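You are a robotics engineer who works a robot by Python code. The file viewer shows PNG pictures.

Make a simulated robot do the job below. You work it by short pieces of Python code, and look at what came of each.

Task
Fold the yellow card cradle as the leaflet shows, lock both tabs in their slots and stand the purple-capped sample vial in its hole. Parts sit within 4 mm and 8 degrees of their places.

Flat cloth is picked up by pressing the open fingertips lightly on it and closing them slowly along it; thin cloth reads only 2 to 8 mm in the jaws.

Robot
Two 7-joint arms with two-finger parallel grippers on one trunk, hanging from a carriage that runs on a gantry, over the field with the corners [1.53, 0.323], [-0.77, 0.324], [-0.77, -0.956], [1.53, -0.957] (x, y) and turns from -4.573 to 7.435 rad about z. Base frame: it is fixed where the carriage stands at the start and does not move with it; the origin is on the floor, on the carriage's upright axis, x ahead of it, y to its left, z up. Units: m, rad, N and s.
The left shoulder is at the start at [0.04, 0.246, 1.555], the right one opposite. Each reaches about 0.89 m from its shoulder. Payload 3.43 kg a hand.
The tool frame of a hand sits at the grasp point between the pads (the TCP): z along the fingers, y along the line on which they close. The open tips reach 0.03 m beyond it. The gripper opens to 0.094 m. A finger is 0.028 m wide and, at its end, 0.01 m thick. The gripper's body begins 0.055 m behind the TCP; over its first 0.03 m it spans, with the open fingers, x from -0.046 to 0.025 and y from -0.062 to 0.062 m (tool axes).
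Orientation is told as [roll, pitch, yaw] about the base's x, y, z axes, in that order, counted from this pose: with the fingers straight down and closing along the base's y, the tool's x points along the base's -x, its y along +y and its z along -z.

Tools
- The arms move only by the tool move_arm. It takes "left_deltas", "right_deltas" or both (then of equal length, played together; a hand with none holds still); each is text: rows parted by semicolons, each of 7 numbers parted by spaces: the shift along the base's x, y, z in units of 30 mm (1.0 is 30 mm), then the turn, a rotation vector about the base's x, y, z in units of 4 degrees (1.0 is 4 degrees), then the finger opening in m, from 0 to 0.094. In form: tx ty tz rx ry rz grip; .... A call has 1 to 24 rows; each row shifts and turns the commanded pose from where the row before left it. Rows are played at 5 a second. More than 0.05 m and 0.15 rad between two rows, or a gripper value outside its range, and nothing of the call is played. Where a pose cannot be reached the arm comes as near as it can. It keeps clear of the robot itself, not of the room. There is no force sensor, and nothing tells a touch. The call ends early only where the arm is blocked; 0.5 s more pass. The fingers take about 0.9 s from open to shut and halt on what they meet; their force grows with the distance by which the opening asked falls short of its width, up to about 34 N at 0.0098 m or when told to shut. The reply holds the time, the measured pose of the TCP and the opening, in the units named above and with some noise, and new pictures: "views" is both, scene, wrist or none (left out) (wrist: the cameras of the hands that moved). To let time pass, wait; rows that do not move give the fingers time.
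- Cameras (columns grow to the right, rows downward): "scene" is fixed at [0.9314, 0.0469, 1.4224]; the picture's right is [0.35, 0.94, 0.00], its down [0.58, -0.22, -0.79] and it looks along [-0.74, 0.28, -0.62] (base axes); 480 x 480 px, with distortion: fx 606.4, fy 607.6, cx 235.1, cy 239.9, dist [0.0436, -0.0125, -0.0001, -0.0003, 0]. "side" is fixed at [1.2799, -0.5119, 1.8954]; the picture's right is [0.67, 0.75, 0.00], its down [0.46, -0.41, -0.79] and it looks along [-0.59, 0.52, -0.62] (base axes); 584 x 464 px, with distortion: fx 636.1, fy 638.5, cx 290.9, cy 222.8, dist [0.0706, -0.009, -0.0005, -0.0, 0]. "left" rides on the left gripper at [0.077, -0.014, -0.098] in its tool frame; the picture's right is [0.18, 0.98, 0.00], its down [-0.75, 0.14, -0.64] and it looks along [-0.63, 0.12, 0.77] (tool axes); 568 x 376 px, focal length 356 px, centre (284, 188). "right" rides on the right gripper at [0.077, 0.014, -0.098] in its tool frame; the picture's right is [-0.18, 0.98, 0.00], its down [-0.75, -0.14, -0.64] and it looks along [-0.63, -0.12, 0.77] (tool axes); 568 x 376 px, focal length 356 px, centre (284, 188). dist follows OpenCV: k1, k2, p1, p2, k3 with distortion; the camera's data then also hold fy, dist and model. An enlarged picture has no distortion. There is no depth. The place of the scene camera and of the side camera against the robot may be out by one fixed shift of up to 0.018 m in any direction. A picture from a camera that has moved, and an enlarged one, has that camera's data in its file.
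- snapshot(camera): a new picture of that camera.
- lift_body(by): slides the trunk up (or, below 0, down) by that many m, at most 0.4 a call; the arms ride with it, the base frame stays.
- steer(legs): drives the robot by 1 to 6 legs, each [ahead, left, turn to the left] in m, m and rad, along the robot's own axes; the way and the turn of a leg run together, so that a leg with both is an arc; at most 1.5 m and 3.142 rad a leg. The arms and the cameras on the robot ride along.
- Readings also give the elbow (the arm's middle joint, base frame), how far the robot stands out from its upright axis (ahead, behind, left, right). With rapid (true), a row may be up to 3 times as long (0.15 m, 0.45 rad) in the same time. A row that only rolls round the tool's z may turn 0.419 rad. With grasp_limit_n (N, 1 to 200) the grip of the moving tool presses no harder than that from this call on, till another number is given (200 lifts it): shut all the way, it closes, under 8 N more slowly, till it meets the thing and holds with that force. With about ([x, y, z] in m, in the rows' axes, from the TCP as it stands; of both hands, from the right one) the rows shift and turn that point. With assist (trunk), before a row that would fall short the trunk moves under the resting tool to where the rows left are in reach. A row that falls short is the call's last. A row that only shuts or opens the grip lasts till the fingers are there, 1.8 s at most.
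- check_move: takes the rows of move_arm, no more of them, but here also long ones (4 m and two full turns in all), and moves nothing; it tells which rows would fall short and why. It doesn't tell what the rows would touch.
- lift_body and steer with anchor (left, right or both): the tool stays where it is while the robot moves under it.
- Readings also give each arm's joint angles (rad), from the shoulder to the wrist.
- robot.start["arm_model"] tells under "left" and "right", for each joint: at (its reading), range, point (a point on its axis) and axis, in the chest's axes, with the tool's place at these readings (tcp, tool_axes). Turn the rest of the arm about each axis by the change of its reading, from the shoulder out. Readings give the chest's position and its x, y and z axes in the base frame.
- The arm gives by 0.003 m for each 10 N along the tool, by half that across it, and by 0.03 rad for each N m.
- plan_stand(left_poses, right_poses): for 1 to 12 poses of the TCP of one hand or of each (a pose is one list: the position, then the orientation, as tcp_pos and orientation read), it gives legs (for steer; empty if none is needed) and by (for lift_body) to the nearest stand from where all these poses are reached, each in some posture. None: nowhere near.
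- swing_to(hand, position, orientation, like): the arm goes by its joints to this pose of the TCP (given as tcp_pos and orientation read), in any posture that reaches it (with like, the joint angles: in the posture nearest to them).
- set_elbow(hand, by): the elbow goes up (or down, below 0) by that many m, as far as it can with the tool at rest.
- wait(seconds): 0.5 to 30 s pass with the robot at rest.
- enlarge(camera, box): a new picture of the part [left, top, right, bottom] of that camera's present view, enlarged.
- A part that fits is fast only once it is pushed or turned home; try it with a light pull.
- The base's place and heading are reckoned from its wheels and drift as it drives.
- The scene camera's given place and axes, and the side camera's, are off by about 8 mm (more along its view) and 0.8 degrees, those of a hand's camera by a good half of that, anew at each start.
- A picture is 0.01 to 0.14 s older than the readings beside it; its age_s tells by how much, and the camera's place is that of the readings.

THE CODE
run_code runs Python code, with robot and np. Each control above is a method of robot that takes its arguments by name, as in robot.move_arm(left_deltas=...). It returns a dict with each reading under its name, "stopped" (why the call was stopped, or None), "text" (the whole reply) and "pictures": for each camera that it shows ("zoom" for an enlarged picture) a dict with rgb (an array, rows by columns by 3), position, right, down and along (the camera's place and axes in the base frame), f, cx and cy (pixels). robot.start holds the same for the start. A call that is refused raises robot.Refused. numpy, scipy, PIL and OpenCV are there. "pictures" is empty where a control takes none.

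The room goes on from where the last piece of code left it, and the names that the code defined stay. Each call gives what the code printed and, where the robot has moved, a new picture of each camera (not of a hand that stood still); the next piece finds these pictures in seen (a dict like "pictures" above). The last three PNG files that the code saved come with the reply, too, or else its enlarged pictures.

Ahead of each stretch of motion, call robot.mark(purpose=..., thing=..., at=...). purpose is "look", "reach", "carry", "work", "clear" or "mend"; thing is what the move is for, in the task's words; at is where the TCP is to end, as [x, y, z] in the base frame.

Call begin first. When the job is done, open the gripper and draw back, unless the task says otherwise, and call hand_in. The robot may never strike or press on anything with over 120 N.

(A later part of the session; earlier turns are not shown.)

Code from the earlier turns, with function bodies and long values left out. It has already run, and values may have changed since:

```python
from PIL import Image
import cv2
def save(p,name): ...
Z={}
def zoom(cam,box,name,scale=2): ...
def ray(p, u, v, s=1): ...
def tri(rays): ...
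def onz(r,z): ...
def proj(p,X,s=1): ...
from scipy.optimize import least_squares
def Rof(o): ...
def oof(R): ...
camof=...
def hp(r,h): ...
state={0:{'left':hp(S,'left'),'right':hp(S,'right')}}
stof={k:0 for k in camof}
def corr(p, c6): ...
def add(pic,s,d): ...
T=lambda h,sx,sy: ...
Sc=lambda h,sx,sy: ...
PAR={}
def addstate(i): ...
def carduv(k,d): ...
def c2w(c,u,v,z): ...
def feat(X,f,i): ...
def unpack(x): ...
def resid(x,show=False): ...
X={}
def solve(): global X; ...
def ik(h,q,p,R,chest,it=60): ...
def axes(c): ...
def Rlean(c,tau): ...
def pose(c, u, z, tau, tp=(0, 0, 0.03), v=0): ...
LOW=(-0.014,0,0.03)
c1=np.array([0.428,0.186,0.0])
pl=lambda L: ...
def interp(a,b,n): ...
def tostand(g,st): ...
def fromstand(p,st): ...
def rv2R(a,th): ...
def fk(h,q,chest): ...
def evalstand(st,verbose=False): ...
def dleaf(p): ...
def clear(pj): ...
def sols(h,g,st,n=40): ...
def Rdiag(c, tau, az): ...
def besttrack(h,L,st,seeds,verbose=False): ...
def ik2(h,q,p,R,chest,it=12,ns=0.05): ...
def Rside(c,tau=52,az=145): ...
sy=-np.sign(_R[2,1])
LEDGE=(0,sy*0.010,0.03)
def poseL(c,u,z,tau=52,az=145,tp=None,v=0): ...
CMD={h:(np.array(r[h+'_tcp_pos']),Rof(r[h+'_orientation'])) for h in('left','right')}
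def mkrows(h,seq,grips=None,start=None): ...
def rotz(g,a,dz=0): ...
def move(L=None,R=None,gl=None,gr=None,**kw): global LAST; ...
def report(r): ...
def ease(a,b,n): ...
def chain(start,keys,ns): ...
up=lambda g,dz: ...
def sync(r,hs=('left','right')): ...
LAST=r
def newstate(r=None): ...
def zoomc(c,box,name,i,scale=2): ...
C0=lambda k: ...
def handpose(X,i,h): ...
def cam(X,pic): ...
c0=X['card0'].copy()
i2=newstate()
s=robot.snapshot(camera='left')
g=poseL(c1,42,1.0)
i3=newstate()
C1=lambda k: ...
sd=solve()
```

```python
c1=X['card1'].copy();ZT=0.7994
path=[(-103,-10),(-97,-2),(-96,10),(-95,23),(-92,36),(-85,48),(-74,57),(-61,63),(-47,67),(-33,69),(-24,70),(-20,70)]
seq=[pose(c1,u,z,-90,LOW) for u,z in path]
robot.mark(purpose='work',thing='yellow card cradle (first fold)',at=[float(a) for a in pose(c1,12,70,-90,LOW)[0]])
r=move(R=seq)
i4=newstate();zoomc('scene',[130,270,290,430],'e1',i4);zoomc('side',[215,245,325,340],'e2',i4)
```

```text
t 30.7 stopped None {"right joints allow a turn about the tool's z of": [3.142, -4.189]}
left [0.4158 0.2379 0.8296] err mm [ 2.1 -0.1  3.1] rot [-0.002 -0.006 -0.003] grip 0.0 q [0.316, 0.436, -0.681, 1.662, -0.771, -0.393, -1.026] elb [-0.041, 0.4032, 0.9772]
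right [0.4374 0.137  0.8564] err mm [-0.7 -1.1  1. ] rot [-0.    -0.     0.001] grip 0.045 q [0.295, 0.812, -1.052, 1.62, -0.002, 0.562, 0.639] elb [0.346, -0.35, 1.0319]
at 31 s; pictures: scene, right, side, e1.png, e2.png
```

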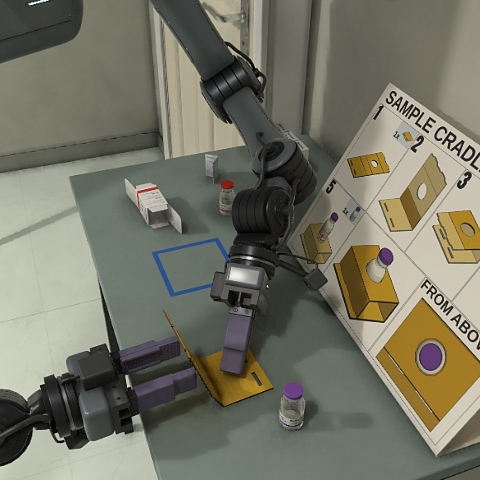

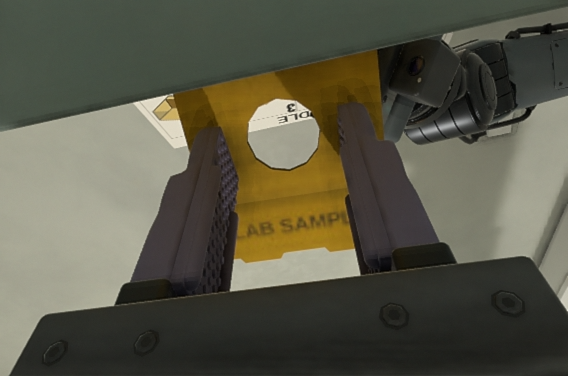

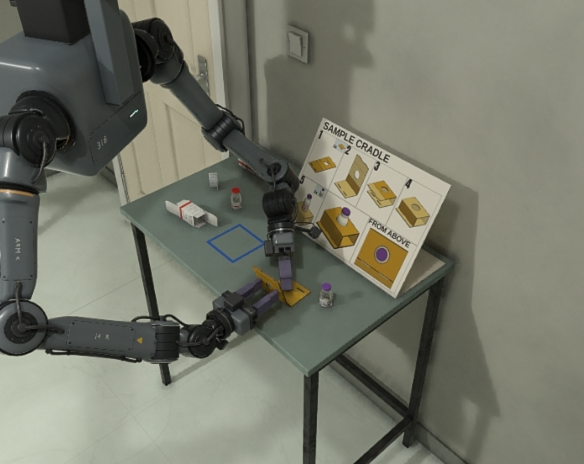

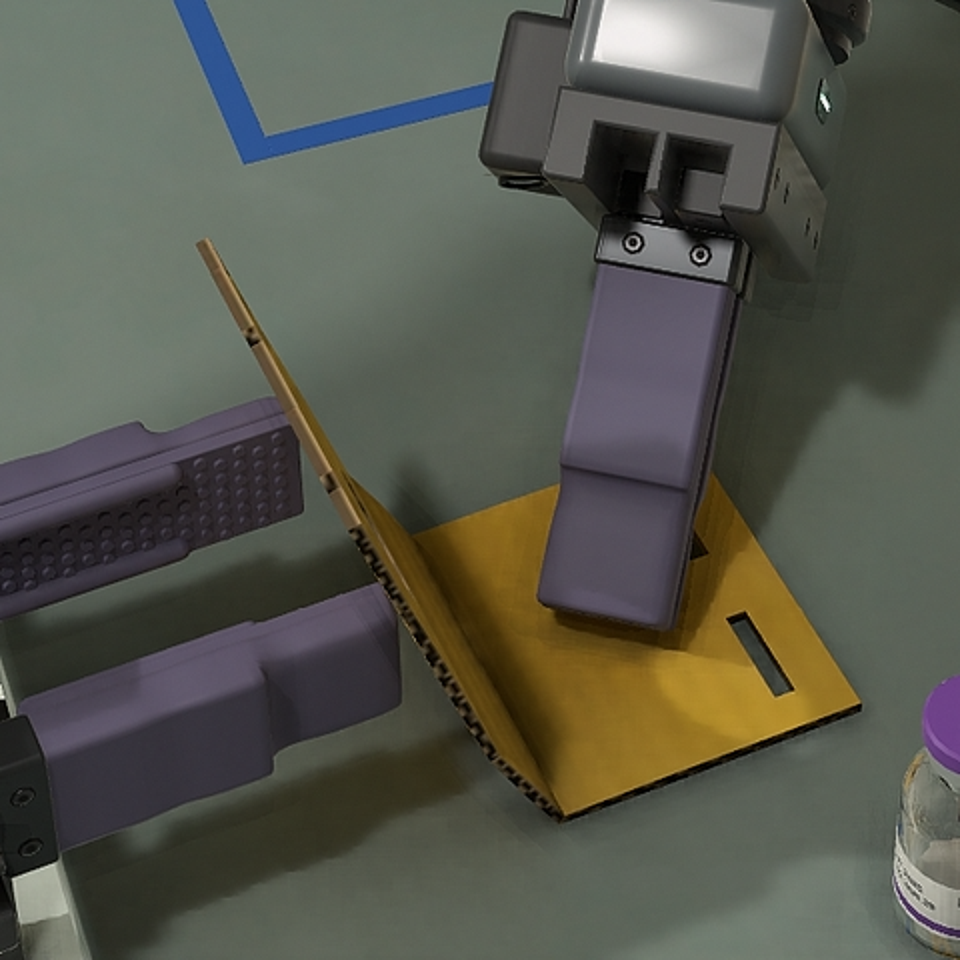

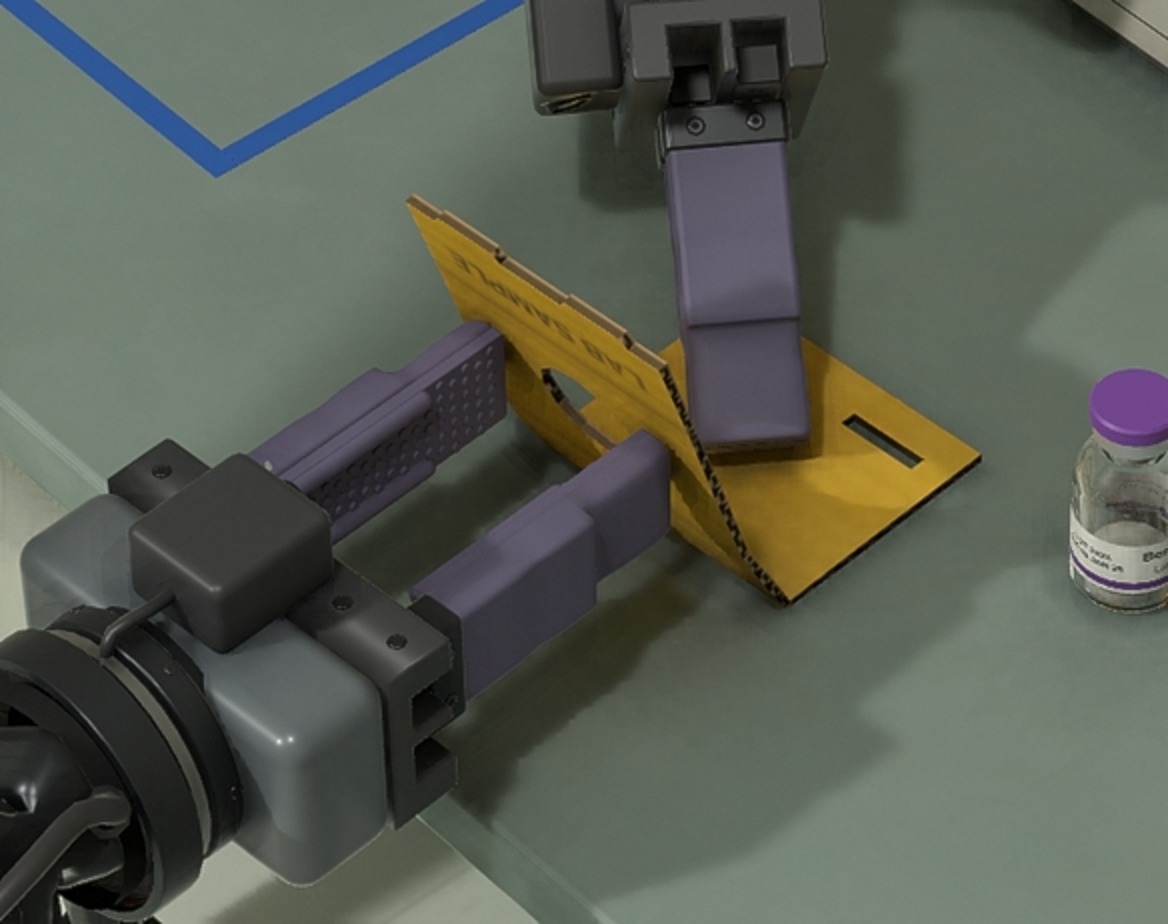

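```python
DW=41.8;ULIP=69.4;UC=[0,-31.8,-87.9];UEND=-117.1;UTAB=-120.1;HT=1.5
def cardpt(s,u,v,n):
    # s: x,y,yaw,th1,th2,th3 (deg),dz(mm),pitch(deg, crease end up), roll(deg); u flat coordinate mm; n +1 inner,-1 outer
    th=s[3:6];P0=np.array([0.,0.]);ang=0;u0=0
    if u<0 or (u==0 and False):
        for k in range(3):
            ang+=np.radians(th[k]);d=np.array([-np.cos(ang),np.sin(ang)]);u0=UC[k]
            if k==2 or u>=UC[k+1]: break
            P0=P0+d*(UC[k]-UC[k+1])
        P2=P0+d*(u0-u)+n*HT*np.array([np.sin(ang),np.cos(ang)])
    else: P2=np.array([u,n*HT])
    a=np.radians(s[7]);rel=P2-[ULIP,-HT]
    P2=np.array([rel[0]*np.cos(a)+rel[1]*np.sin(a),-rel[0]*np.sin(a)+rel[1]*np.cos(a)])+[ULIP,0]
    b=np.radians(s[8]);v2=v*np.cos(b)-P2[1]*np.sin(b);z2=v*np.sin(b)+P2[1]*np.cos(b)
    return c2w(s,P2[0]/1e3,v2/1e3,ZT+(z2+s[6])/1e3)
def fitcard(obs,s0,sig=(1,1,1,100,100,100,0.5,1,0.5),verbose=True):
    C={p:cam(X,p) for p in set(o[0] for o in obs)};s0=np.array(s0,float)
    def f(s): return np.r_[np.concatenate([(proj(C[p],cardpt(s,*pt),2)-uv)/(3. if camof[p] in('scene','side') else 6.) for p,pt,uv in obs]),(s-s0)/np.array(sig)]
    sol=least_squares(f,s0,x_scale=[.001,.001,.01,1,1,1,1,1,1],loss='soft_l1')
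    if verbose:
        print('card',sol.x,'\n  +-',np.sqrt(np.diag(np.linalg.inv(sol.jac.T@sol.jac))))
        print('  res',[np.round(proj(C[p],cardpt(sol.x,*pt),2)-uv).astype(int).tolist() for p,pt,uv in obs])
    return sol.x
def overlay(pic,s,name=None,scale=2):
    C=cam(X,pic);im=np.array(Image.fromarray(np.asarray(Z[pic]['rgb']).astype(np.uint8)).resize((Z[pic]['rgb'].shape[1]*scale,Z[pic]['rgb'].shape[0]*scale),Image.BICUBIC))
    def pl(L,col):
        pp=np.array([proj(C,cardpt(s,*a),scale) for a in L]);cv2.polylines(im,[np.round(pp*16).astype(np.int32)],False,col,1,cv2.LINE_AA,4)
    for n,col in((1,(0,255,255)),(-1,(255,0,255))):
        for v in(-DW,DW): pl([(u,v,n) for u in[ULIP,0,-.01,UC[1],UC[1]-.01,UC[2],UC[2]-.01,UEND]],col)
        pl([(ULIP,-DW,n),(ULIP,DW,n)],col)
        pl([(u,v,n) for u,v in[(UEND,-DW),(UEND,-32.1),(UTAB,-30),(UTAB,-11.9),(UEND,-10),(UEND,10),(UTAB,11.9),(UTAB,30),(UEND,32.1),(UEND,DW)]],col)
    for sg in(-1,1): pl([(53.5,sg*9.1,1),(57.9,sg*9.1,1),(57.9,sg*32.9,1),(53.5,sg*32.9,1),(53.5,sg*9.1,1)],(0,255,0))
    pl([(-60+15.3*np.cos(a),15.3*np.sin(a),-1) for a in np.linspace(0,2*np.pi,25)],(255,0,255))
    Image.fromarray(im).save((name or pic+'o')+'.png')
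obs=[('e1',(ULIP,DW,1),(862,704)),('e1',(57.9,9.1,1),(745,611)),('e1',(53.5,32.9,1),(777,697)),('e1',(57.9,32.9,1),(795,690)),('e1',(0,DW,0),(563,820)),('e1',(UC[1],DW,0),(496,760)),('e1',(UEND,DW,0),(355,530)),('e1',(UEND,-DW,0),(202,241)),('e1',(0,-DW,1),(413,535)),
('e2',(ULIP,DW,1),(982,455)),('e2',(57.9,9.1,1),(853,414)),('e2',(53.5,32.9,1),(911,469)),('e2',(0,DW,0),(787,602)),('e2',(UEND,DW,0),(664,368)),('e2',(UEND,-DW,0),(410,198))]
s4=fitcard(obs,[.434,.188,.076,65,10,0,0,0,0]);overlay('e1',s4);overlay('e2',s4)
```

```text
card [ 0.4335  0.1975  0.0767 61.299  10.3666  0.0106 -0.0153 -0.0564 -0.1841] 
  +- [ 0.0005  0.0003  0.005   1.5872 32.4278 94.6101  0.4549  0.5702  0.2533]
  res [[0, -1], [0, 1], [-1, 0], [0, 0], [2, -1], [-1, -2], [-1, -1], [0, 1], [-1, 0], [-1, -1], [1, 0], [0, 0], [2, 2], [-1, 1], [1, 0]]
at 31 s; pictures: e1o.png, e2o.png
```

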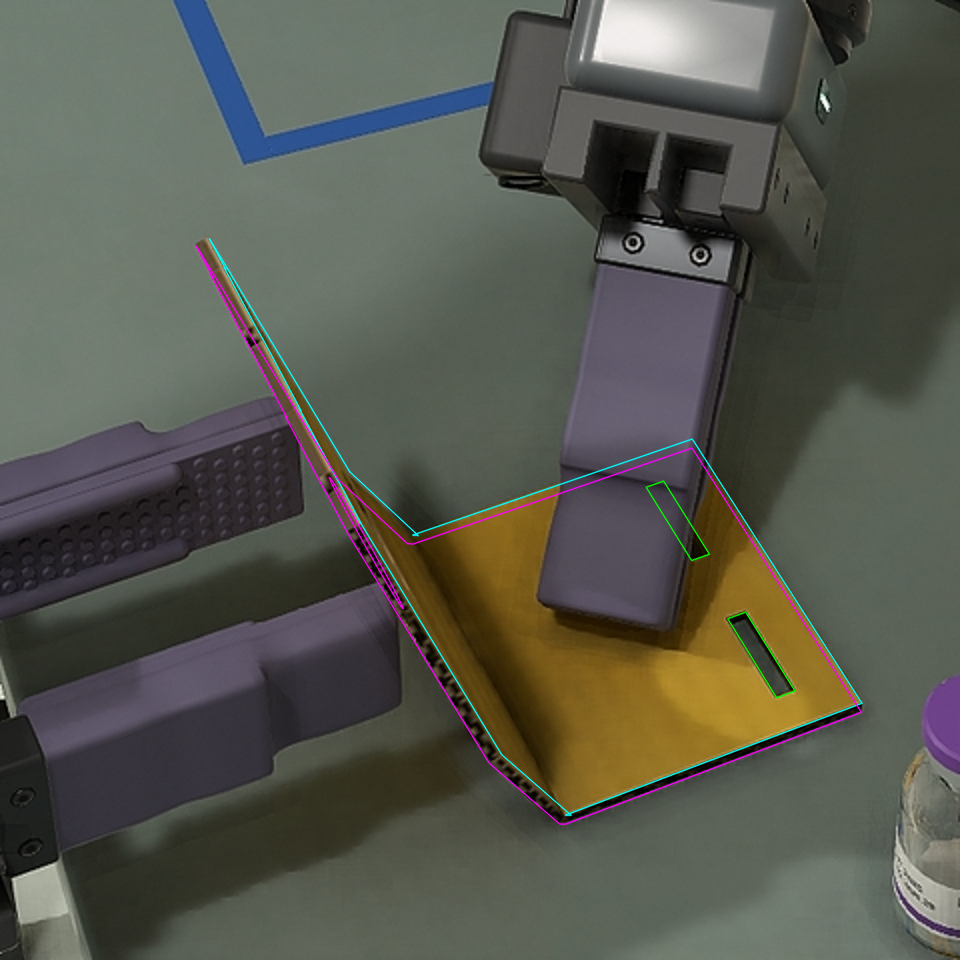

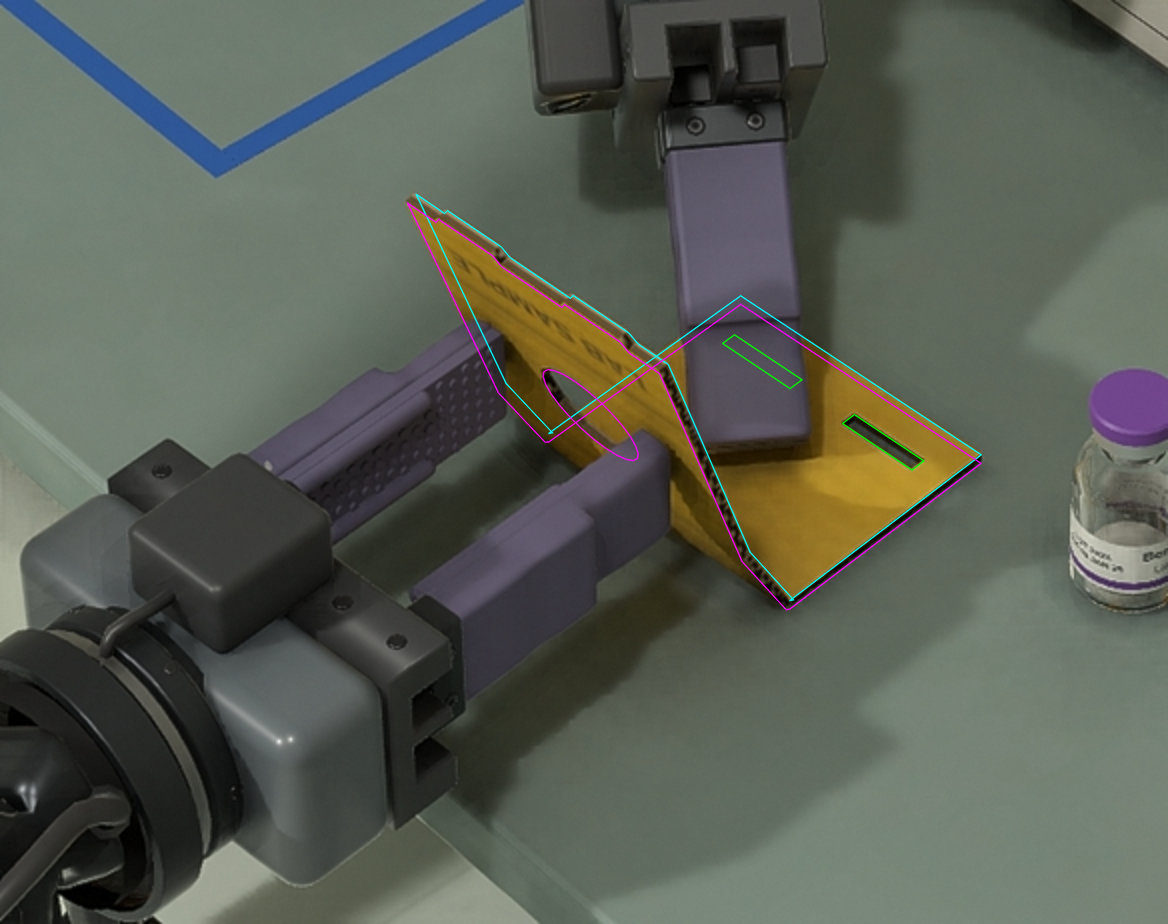

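```python
zoomc('left',[100,0,400,220],'e3',i4)
obs2=[('e3',(ULIP,-DW,1),(0,0))]
overlay('e3',s4)
zoomc('right',[150,30,420,280],'e4',i4);overlay('e4',s4)
print(LAST['text'])
```

```text
Traceback (most recent call last):
  File "code36", line 4, in <module>
    overlay('e3',s4)
    ~~~~~~~^^^^^^^^^
  File "code35", line 26, in overlay
    C=cam(X,pic);im=np.array(Image.fromarray(np.asarray(Z[pic]['rgb']).astype(np.uint8)).resize((Z[pic]['rgb'].shape[1]*scale,Z[pic]['rgb'].shape[0]*scale),Image.BICUBIC))
  File "code29", line 19, in cam
    i=stof[pic];p,R,g=state[i][c];p2,R2,_=handpose(X,i,c);dR=R2@R.T
                                          ~~~~~~~~^^^^^^^
  File "code29", line 11, in handpose
    p,R,g=state[i][h];e=X[('st',i,h)]
                        ~^^^^^^^^^^^^
KeyError: ('st', 4, 'left')
at 31 s; pictures: e3.png
```

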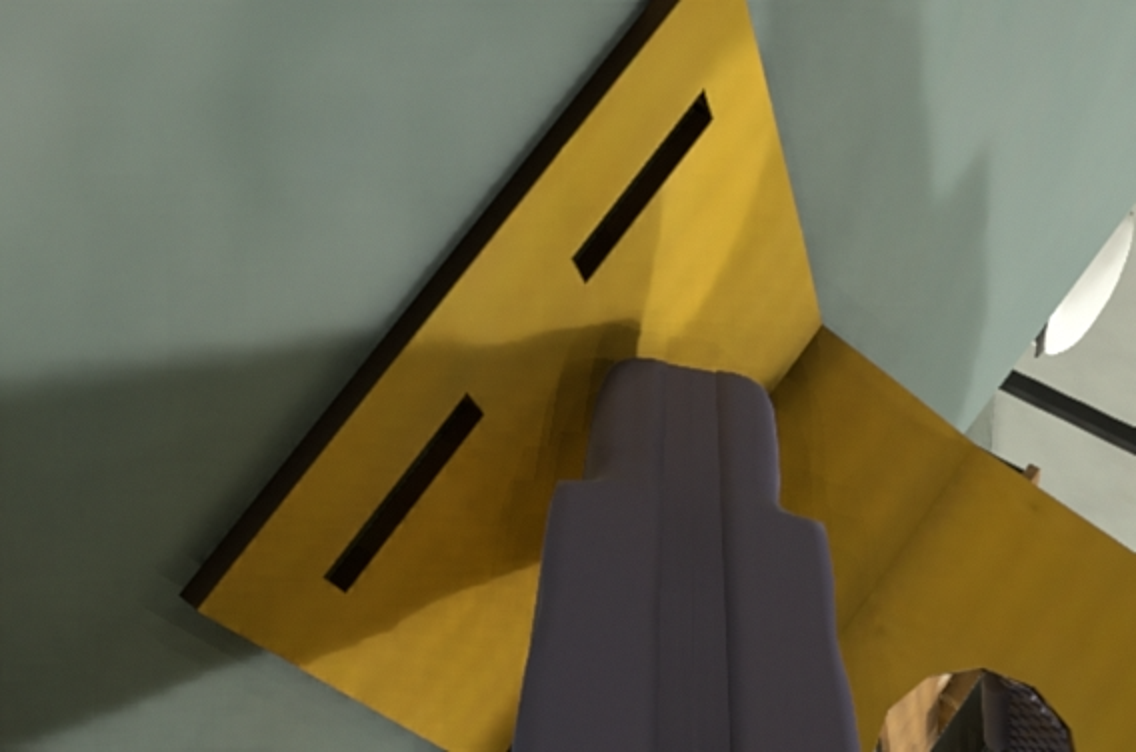

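```python
def newstate(r=None):
    r=r or LAST;i=max(state)+1;state[i]={h:hp(r,h) for h in('left','right')}
    for h in('left','right'): X[('st',i,h)]=np.zeros(6)
    return i
for h in('left','right'): X[('st',i4,h)]=np.zeros(6)
def pnp_left(pic,d):
    # card base pose in the left tool frame -> height of the finger edge over the base's top
    C=cam(X,pic);p,R,_=handpose(X,stof[pic],'left')
    def f(s): return np.concatenate([proj(C,cardpt(np.r_[s[:3],0,0,0,s[3:]],*pt),2)-uv for pt,uv in d])
    s=least_squares(f,[.434,.19,.07,0,0,0],x_scale=[.001,.001,.01,1,1,1]);sx=np.r_[s.x[:3],0,0,0,s.x[3:]]
    o=cardpt(sx,30,0,1);n=np.cross(cardpt(sx,30,10,1)-o,cardpt(sx,40,0,1)-o);n/=np.linalg.norm(n)
    print(pic,s.x,'rms',np.sqrt(np.mean(s.fun**2)).round(1),'gap mm',[round(1e3*(p+R@np.array([a,sy*.01,.03])-o)@n,2) for a in(-.014,.014)])
K_={'b-':(ULIP,-DW,1),'b+':(ULIP,DW,1),'1a':(57.9,-32.9,1),'1b':(53.5,-32.9,1),'1c':(57.9,-9.1,1),'1d':(53.5,-9.1,1),'2a':(57.9,9.1,1),'2b':(53.5,9.1,1),'2c':(57.9,32.9,1),'2d':(53.5,32.9,1),'c+':(0,DW,1)}
mk=lambda d:[(K_[k],v) for k,v in d.items()]
pnp_left('b2',mk({'b-':(262,626),'b+':(765,47),'1a':(372,606),'1b':(390,621),'1c':(511,441),'1d':(523,461),'2a':(611,325),'2b':(621,346),'2c':(734,179),'2d':(739,203)}))
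pnp_left('c2',mk({'b-':(262,645),'b+':(748,22),'1a':(373,614),'1b':(391,627),'1c':(504,442),'1d':(518,458),'2a':(602,318),'2b':(613,336),'2c':(724,158),'2d':(731,182)}))
pnp_left('e3',mk({'b-':(198,610),'1a':(323,577),'1b':(346,593),'1c':(467,393),'1d':(484,415),'2a':(571,260),'2b':(585,283),'2c':(703,89),'2d':(713,118)}))
print(LAST['text'])
zoomc('right',[150,30,420,280],'e4',i4);overlay('e4',s4)
```

```text
b2 [ 0.4354  0.2238  0.1183 -0.1467  0.3572 -0.0673] rms 0.7 gap mm [np.float64(-0.29), np.float64(0.02)]
c2 [ 0.4347  0.1876  0.0828 -0.1903  0.24    0.131 ] rms 0.8 gap mm [np.float64(-0.35), np.float64(-0.12)]
e3 [ 0.4329  0.197   0.085  -0.4049  0.5505  0.0451] rms 0.5 gap mm [np.float64(0.87), np.float64(1.12)]
t: 30.7
left_tcp_pos: [0.4158, 0.2379, 0.8296]
left_orientation: [0.914, 0.002, -2.185]
left_grip_width: 0.0
left_joint angles: [0.316, 0.436, -0.681, 1.662, -0.771, -0.393, -1.026]
left_elbow: [-0.041, 0.4032, 0.9772]
right_tcp_pos: [0.4374, 0.137, 0.8564]
right_orientation: [2.124, -1.571, -0.476]
right_grip_width: 0.045
right_joint angles: [0.295, 0.812, -1.052, 1.62, -0.002, 0.562, 0.639]
right_elbow: [0.346, -0.35, 1.0319]
right joints allow a turn about the tool's z of: [3.142, -4.189]
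trunk travel left (down, up): [-0.422, 0.359]
robot x, y, heading: [0.0015, 0.0023, 0.516]
stands out: [0.532, 0.094, 0.453, 0.556]
chest position: [0.0002, -0.0011, 1.2684]
chest axes: [[0.8719, 0.4897, 0.0001], [-0.4897, 0.8719, -0.0001], [-0.0002, 0.0, 1.0]]
at 31 s; pictures: e4.png, e4o.png
```

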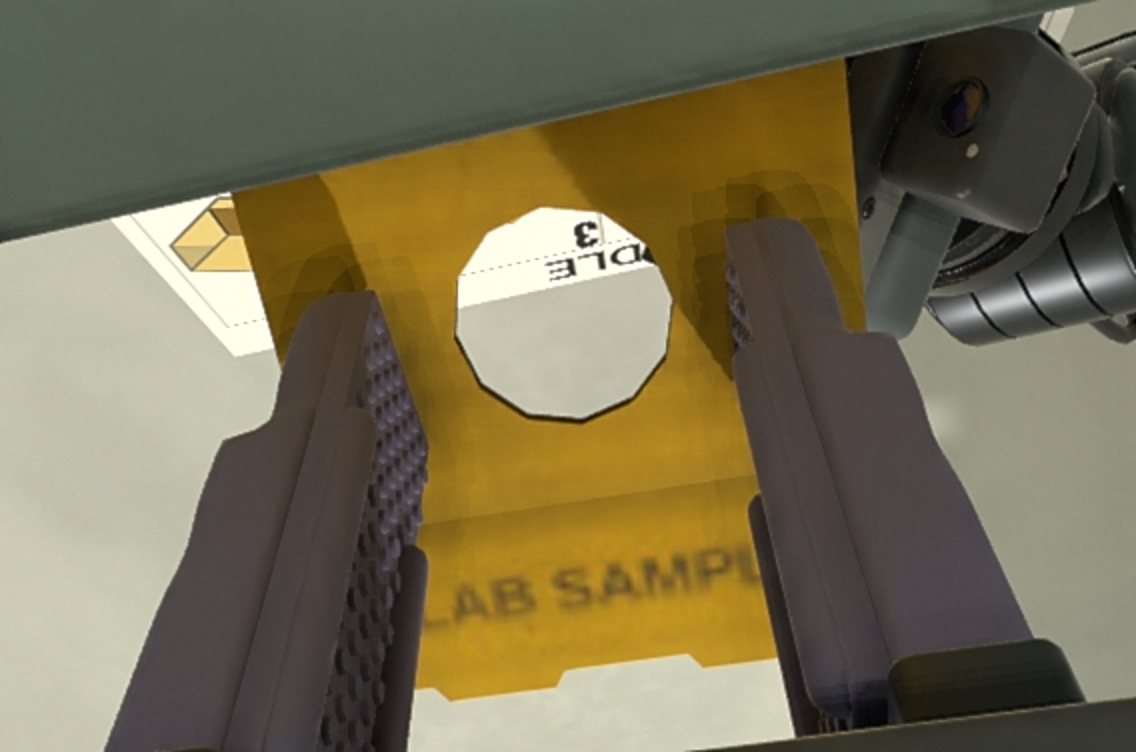

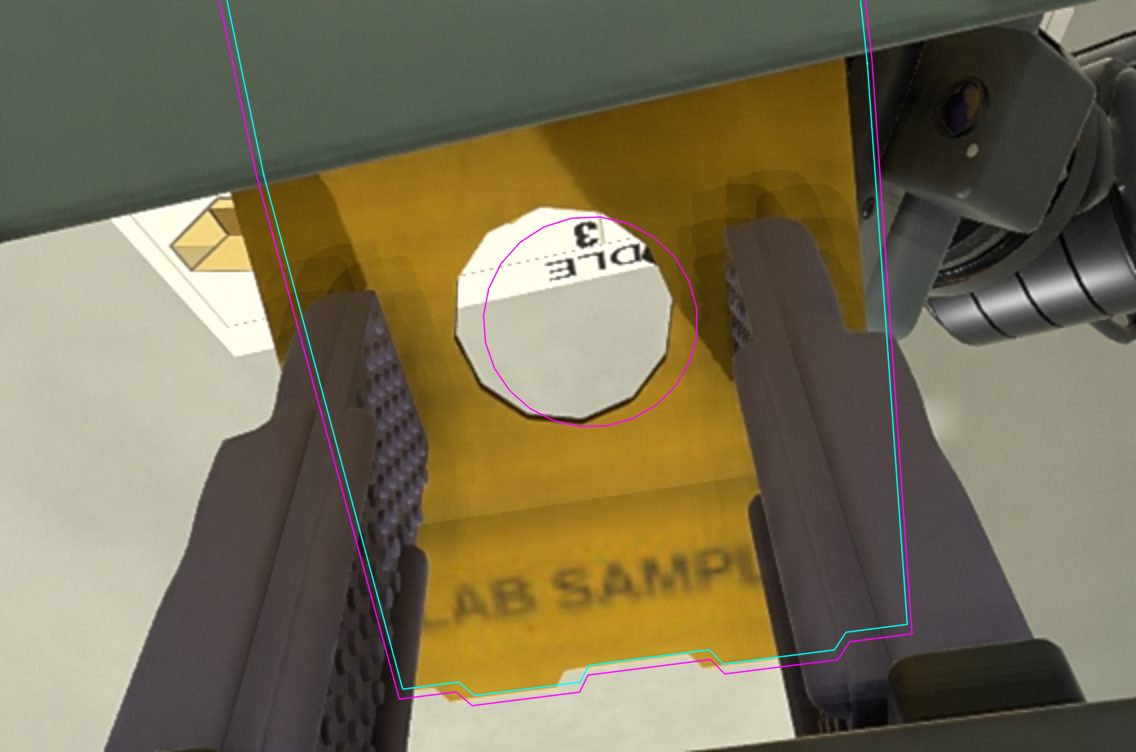

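```python
for pic,d in(('e4',{T('right',1,-1):(374,291),T('right',-1,-1):(428,447),T('right',1,1):(725,225)}),
             ('e1',{T('right',1,1):(303,513),T('right',-1,1):(299,432),T('right',-1,-1):(378,581)}),
             ('e2',{T('right',1,1):(507,417),T('right',-1,1):(503,338),T('right',-1,-1):(642,428),Sc('right',-1,2):(162,471),Sc('right',-1,-1):(342,603),Sc('right',-1,-2):(397,641)})):
    for f,uv in d.items(): print(pic,f,proj(cam(X,pic),feat(X,f,i4),2)-uv)
print(state[i4]['right']);print(Z['e4']['position'],Z['e4']['along'],Z['e4']['right'])
p,R,g=state[i4]['right'];print(R.T@(Z['e4']['position']-p),R.T@Z['e4']['along'],R.T@Z['e4']['right'])
p,R,g=state[0]['right'];print(R.T@(Z['w2']['position']-p),R.T@Z['w2']['along'],R.T@Z['w2']['right'])
```

```text
e4 ('tip', 'right', 1, -1) [34.1278  6.5136]
e4 ('tip', 'right', -1, -1) [30.5425  7.0001]
e4 ('tip', 'right', 1, 1) [36.8314 11.6043]
e1 ('tip', 'right', 1, 1) [-2.4331 -3.922 ]
e1 ('tip', 'right', -1, 1) [ -5.0048 -13.3727]
e1 ('tip', 'right', -1, -1) [ 1.4024 -1.6676]
e2 ('tip', 'right', 1, 1) [-3.5686 -3.4329]
e2 ('tip', 'right', -1, 1) [-2.8103 -6.5591]
e2 ('tip', 'right', -1, -1) [-1.6045 -1.1103]
e2 ('scr', 'right', -1, 2) [-2.6621 -1.9256]
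e2 ('scr', 'right', -1, -1) [-1.6622 -2.0342]
e2 ('scr', 'right', -1, -2) [-2.6798 -0.6982]
(array([0.4374, 0.137 , 0.8564]), array([[ 0.0002, -0.997 , -0.0771],
       [-0.0001, -0.0771,  0.997 ],
       [-1.    , -0.0002, -0.0001]]), 0.045)
[0.4322 0.0399 0.7782] [0.06   0.773  0.6315] [-0.9799 -0.0749  0.1848]
[ 0.0782  0.0127 -0.0964] [-0.6316 -0.1195  0.766 ] [-0.185   0.9827  0.0009]
[ 0.0766  0.0166 -0.0963] [-0.6333 -0.1171  0.765 ] [-0.1831  0.9831 -0.0013]
at 31 s; pictures: none, as the robot has not moved
```

```python
NOM={}
for h,pic in(('left','w1'),('right','w2')):
    p,R,g=state[0][h];q=Z[pic];NOM[h]={'position':R.T@(q['position']-p),'right':R.T@q['right'],'down':R.T@q['down'],'along':R.T@q['along']}
def cam(X,pic):
    c=camof[pic]
    if c in('scene','side'): return corr(Z[pic],X[c])
    n=corr(NOM[c],X[c]);p,R,_=handpose(X,stof[pic],c);q=dict(Z[pic])
    q['position']=p+R@n['position']
    for a in('right','down','along'): q[a]=R@n[a]
    return q
add('e4',2,{T('right',1,-1):(374,291),T('right',-1,-1):(428,447),T('right',1,1):(725,225)})
add('e2',2,{T('right',1,1):(507,417),T('right',-1,-1):(642,428),Sc('right',-1,2):(162,471),Sc('right',-1,-1):(342,603),Sc('right',-1,-2):(397,641)})
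add('e1',2,{T('right',1,1):(303,513),T('right',-1,-1):(378,581)})
addstate(i4)
def solve():
    global X
    x0=np.concatenate([X.get(k,v) for k,(v,s) in PAR.items()])
    sol=least_squares(resid,x0,loss='soft_l1',f_scale=2,x_scale=1e-3,max_nfev=40)
    X={**X,**unpack(sol.x)};sd=unpack(np.sqrt(np.diag(np.linalg.inv(sol.jac.T@sol.jac))))
    resid(sol.x,True);print('rms',np.sqrt(np.mean(sol.fun**2)))
    return sd
sd=solve()
for k in X: print(k,X[k])
ZT=X['ztop'][0]-0.003
s4=fitcard(obs,s4,sig=(1,1,1,100,100,3,0.5,1,0.5));overlay('e4',s4);overlay('e3',s4)
```

```text
big w2 ('tip', 'right', -1, 1) [-1.6625 -6.5064]
big a1 ('tip', 'right', -1, 1) [-1.7512 -6.2809]
big a2 ('tip', 'left', 1, -1) [-7.7146  0.0791]
big a5 ('tip', 'left', -1, -1) [6.3859 1.8332]
rms 0.5416096783178442
scene [-0.0049 -0.0012  0.0045  0.0174  0.0007 -0.0027]
side [-0.0059 -0.0079  0.0051 -0.0013  0.0019  0.0063]
left [ 0.001  -0.0002 -0.0034  0.0037  0.0003 -0.0052]
right [-0.0039 -0.0031 -0.0016  0.0019  0.008   0.0074]
card0 [0.4348 0.2239 0.1152]
ztop [0.8027]
th [0.0028]
dim [ 0.042   0.0694  0.0535  0.0578  0.0091  0.033  -0.0317 -0.0877 -0.1169 -0.1198  0.01    0.0321  0.0119  0.03   -0.0598]
tip [0.0137 0.0011 0.0297]
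scr [ 0.0246  0.0217  0.0394 -0.0645]
cap [0.5223 0.2695 0.8585]
lf_b+ [0.6259 0.4038 0.8049]
lf_b- [0.2089 0.4055 0.8079]
lf_t- [0.2068 0.5578 1.0652]
bl1 [0.1415 0.1932]
bl2 [0.1492 0.2012]
tcorner [0.6382 0.1032]
('st', 0, 'left') [ 0.0001 -0.0003  0.0004  0.0006 -0.0007 -0.0002]
('st', 0, 'right') [-0.0001  0.0003  0.     -0.0001 -0.0004 -0.    ]
('st', 1, 'left') [ 0.0011  0.0003  0.     -0.0006 -0.0009 -0.0003]
('st', 1, 'right') [-0.0001  0.0001 -0.0001  0.      0.0002  0.    ]
bl3 [0.2572 0.3091]
odo [-0.0002  0.0006 -0.0002]
('st', 2, 'left') [-0.0014 -0.0005 -0.     -0.0001  0.0005  0.0001]
('st', 2, 'right') [-0.  0. -0.  0.  0.  0.]
('st', 3, 'left') [-0.0001  0.0001 -0.0003 -0.0006 -0.0003  0.0003]
('st', 3, 'right') [-0. -0.  0.  0.  0. -0.]
card1 [0.4337 0.1879 0.0743]
('st', 4, 'left') [-0.  0.  0. -0. -0. -0.]
('st', 4, 'right') [ 0.0003  0.     -0.0001  0.0002 -0.0001 -0.0001]
card [ 0.433   0.1974  0.0755 61.5498 10.2437  0.0107 -0.0805 -0.1089 -0.4285] 
  +- [0.0005 0.0003 0.005  1.5653 2.0416 2.9998 0.4587 0.5712 0.2543]
  res [[0, -1], [0, 1], [-1, 0], [0, 0], [2, 0], [-1, -1], [-1, -1], [0, 0], [-1, 0], [-1, -1], [1, 0], [1, 0], [2, 3], [-1, 1], [1, 0]]
at 31 s; pictures: e4o.png, e3o.png
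```

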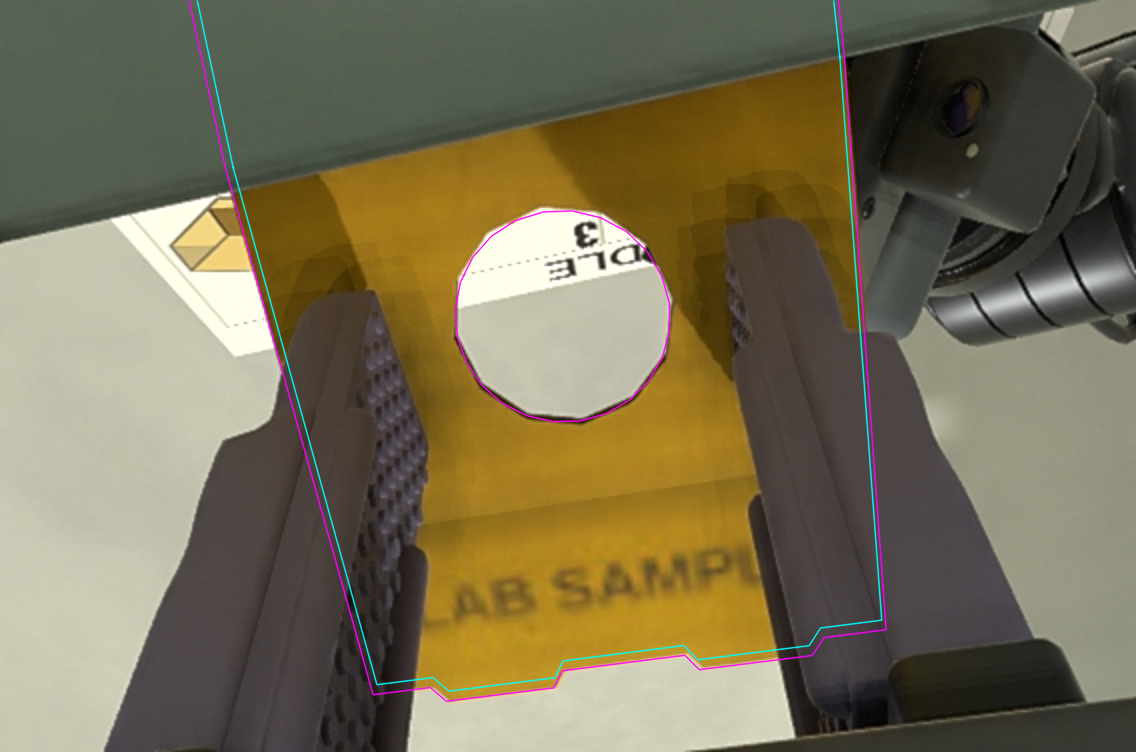

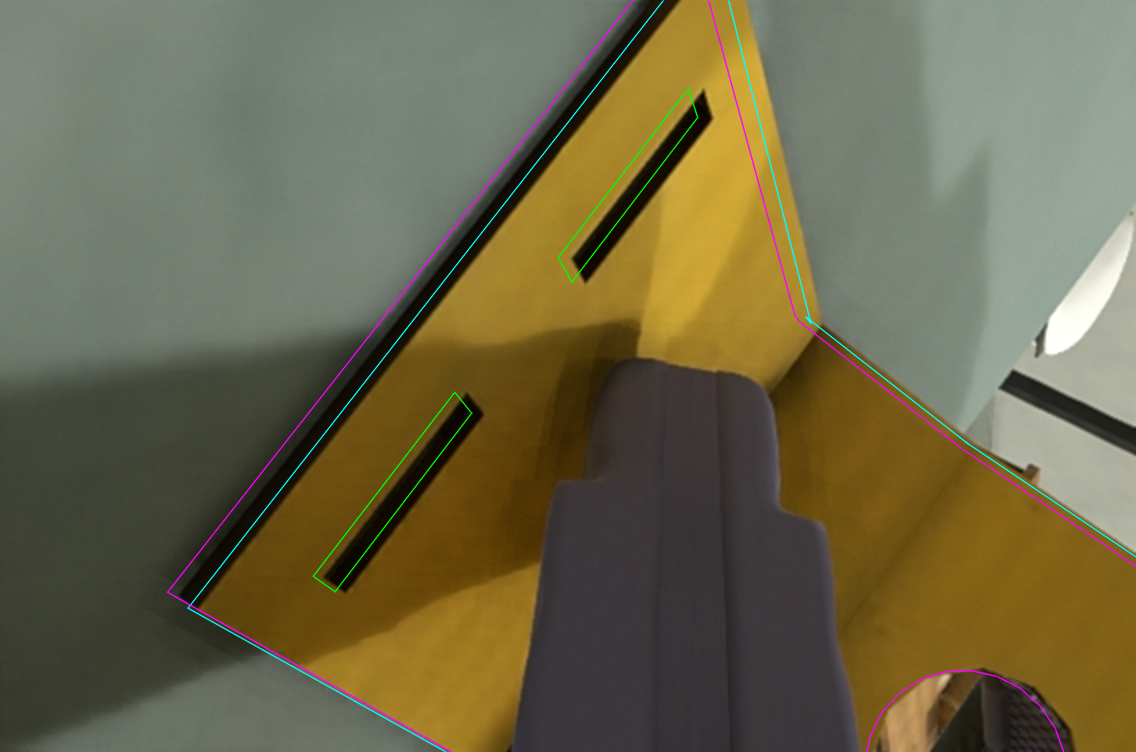

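```python
pnp_left('b2',mk({'b-':(262,626),'b+':(765,47),'1a':(372,606),'1b':(390,621),'1c':(511,441),'1d':(523,461),'2a':(611,325),'2b':(621,346),'2c':(734,179),'2d':(739,203)}))
pnp_left('c2',mk({'b-':(262,645),'b+':(748,22),'1a':(373,614),'1b':(391,627),'1c':(504,442),'1d':(518,458),'2a':(602,318),'2b':(613,336),'2c':(724,158),'2d':(731,182)}))
pnp_left('e3',mk({'b-':(198,610),'1a':(323,577),'1b':(346,593),'1c':(467,393),'1d':(484,415),'2a':(571,260),'2b':(585,283),'2c':(703,89),'2d':(713,118)}))
def w2c(s,P_):
    v,u,z=axes(s);d=np.asarray(P_)-[s[0],s[1],ZT];return np.array([d@u,d@v,d[2]])*1e3
def toolpts(h,i,s,L):
    p,R,g=state[i][h];return np.array([w2c(s,p+R@np.array(a)) for a in L])
print('left edge, upper tip, rail corners (u,v,z)\n',toolpts('left',i4,s4,[(-.014,sy*.01,.03),(.014,sy*.01,.03),(-.014,-sy*.01,.03),(-.025,-sy*.05,-.055),(-.046,-sy*.017,-.055),(-.016,-sy*.018,-.04),(.025,-sy*.05,-.055)]))
print('right tips\n',toolpts('right',i4,s4,[(-.014,.027,.03),(-.014,-.027,.03),(.014,.027,.03)]))
print('flap outer face',[w2c(s4,cardpt(s4,u,0,-1)) for u in(-65,-70,-75)])
```

```text
b2 [0.4349 0.224  0.1184 0.1123 0.2749 0.1968] rms 0.7 gap mm [np.float64(-0.95), np.float64(-0.76)]
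c2 [ 0.434   0.1881  0.0817  0.1583 -0.0491  0.251 ] rms 0.8 gap mm [np.float64(-0.66), np.float64(-0.6)]
e3 [0.434  0.1974 0.0835 1.1811 0.4431 0.3444] rms 0.5 gap mm [np.float64(-0.85), np.float64(-0.74)]
left edge, upper tip, rail corners (u,v,z)
 [[ 19.6501  -9.3803   3.6488]
 [ 41.2503   8.4362   3.7048]
 [ 11.8553   0.02    19.4879]
 [ 30.5335 -40.1746 103.0433]
 [ 27.1948 -69.0476  76.8669]
 [ 42.4033 -40.3127  68.5602]
 [ 69.1052  -8.3594 103.1433]]
right tips
 [[-30.6441 -27.249   70.7059]
 [-30.552   26.7509  70.7153]
 [-30.6471 -27.2441  42.7059]]
flap outer face [array([-27.0623,   0.4513,  60.2634]), array([-28.6335,   0.4868,  65.01  ]), array([-30.2047,   0.5223,  69.7566])]
at 31 s; pictures: none, as the robot has not moved
```

```python
c2=s4[:3].copy()
Lp,LR=CMD['left'];edge=Lp+LR@np.array(LEDGE)
def Lroll(deg,dz):
    R=Rside(np.array([0,0,0.]),52+deg,145);return edge+[0,0,dz/1e3]-R@np.array(LEDGE),R
path=[(-29,70.5),(-25,69.5),(-19,68),(-13,66),(-8,64),(-4,62.5),(-1,62),(2,62),(4,62),(5,62)]
Rq=[pose(c2,u,z,-90,LOW) for u,z in path]
Lq=[Lroll(d,dz) for d,dz in[(1,-1),(2.5,-1),(4,-1),(5.5,-1),(6.5,-1),(7,-1),(7,-1),(7,-1),(7,-1),(7,-1)]]
robot.mark(purpose='work',thing='yellow card cradle (first fold)',at=[float(a) for a in Rq[-1][0]])
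r=move(L=Lq,R=Rq)
i5=newstate();zoomc('scene',[160,270,310,420],'f1',i5);zoomc('side',[225,235,335,330],'f2',i5);zoomc('left',[100,0,400,220],'f3',i5)
```

```text
t 33.3 stopped None {"left joints allow a turn about the tool's z of": [2.793, -3.665], "right joints allow a turn about the tool's z of": [3.142, -4.363]}
left [0.4131 0.2403 0.8256] err mm [1.9 0.5 2.4] rot [-0.003 -0.006  0.001] grip 0.0 q [0.253, 0.449, -0.658, 1.642, -0.682, -0.248, -1.117] elb [-0.0598, 0.3982, 0.9705]
right [0.4369 0.1721 0.8478] err mm [ 2.  -0.4  0.1] rot [0.    0.001 0.003] grip 0.045 q [0.337, 0.717, -1.072, 1.548, -0.024, 0.538, 0.616] elb [0.346, -0.3199, 1.0165]
at 33 s; pictures: scene, right, left, side, f1.png, f2.png, f3.png
```

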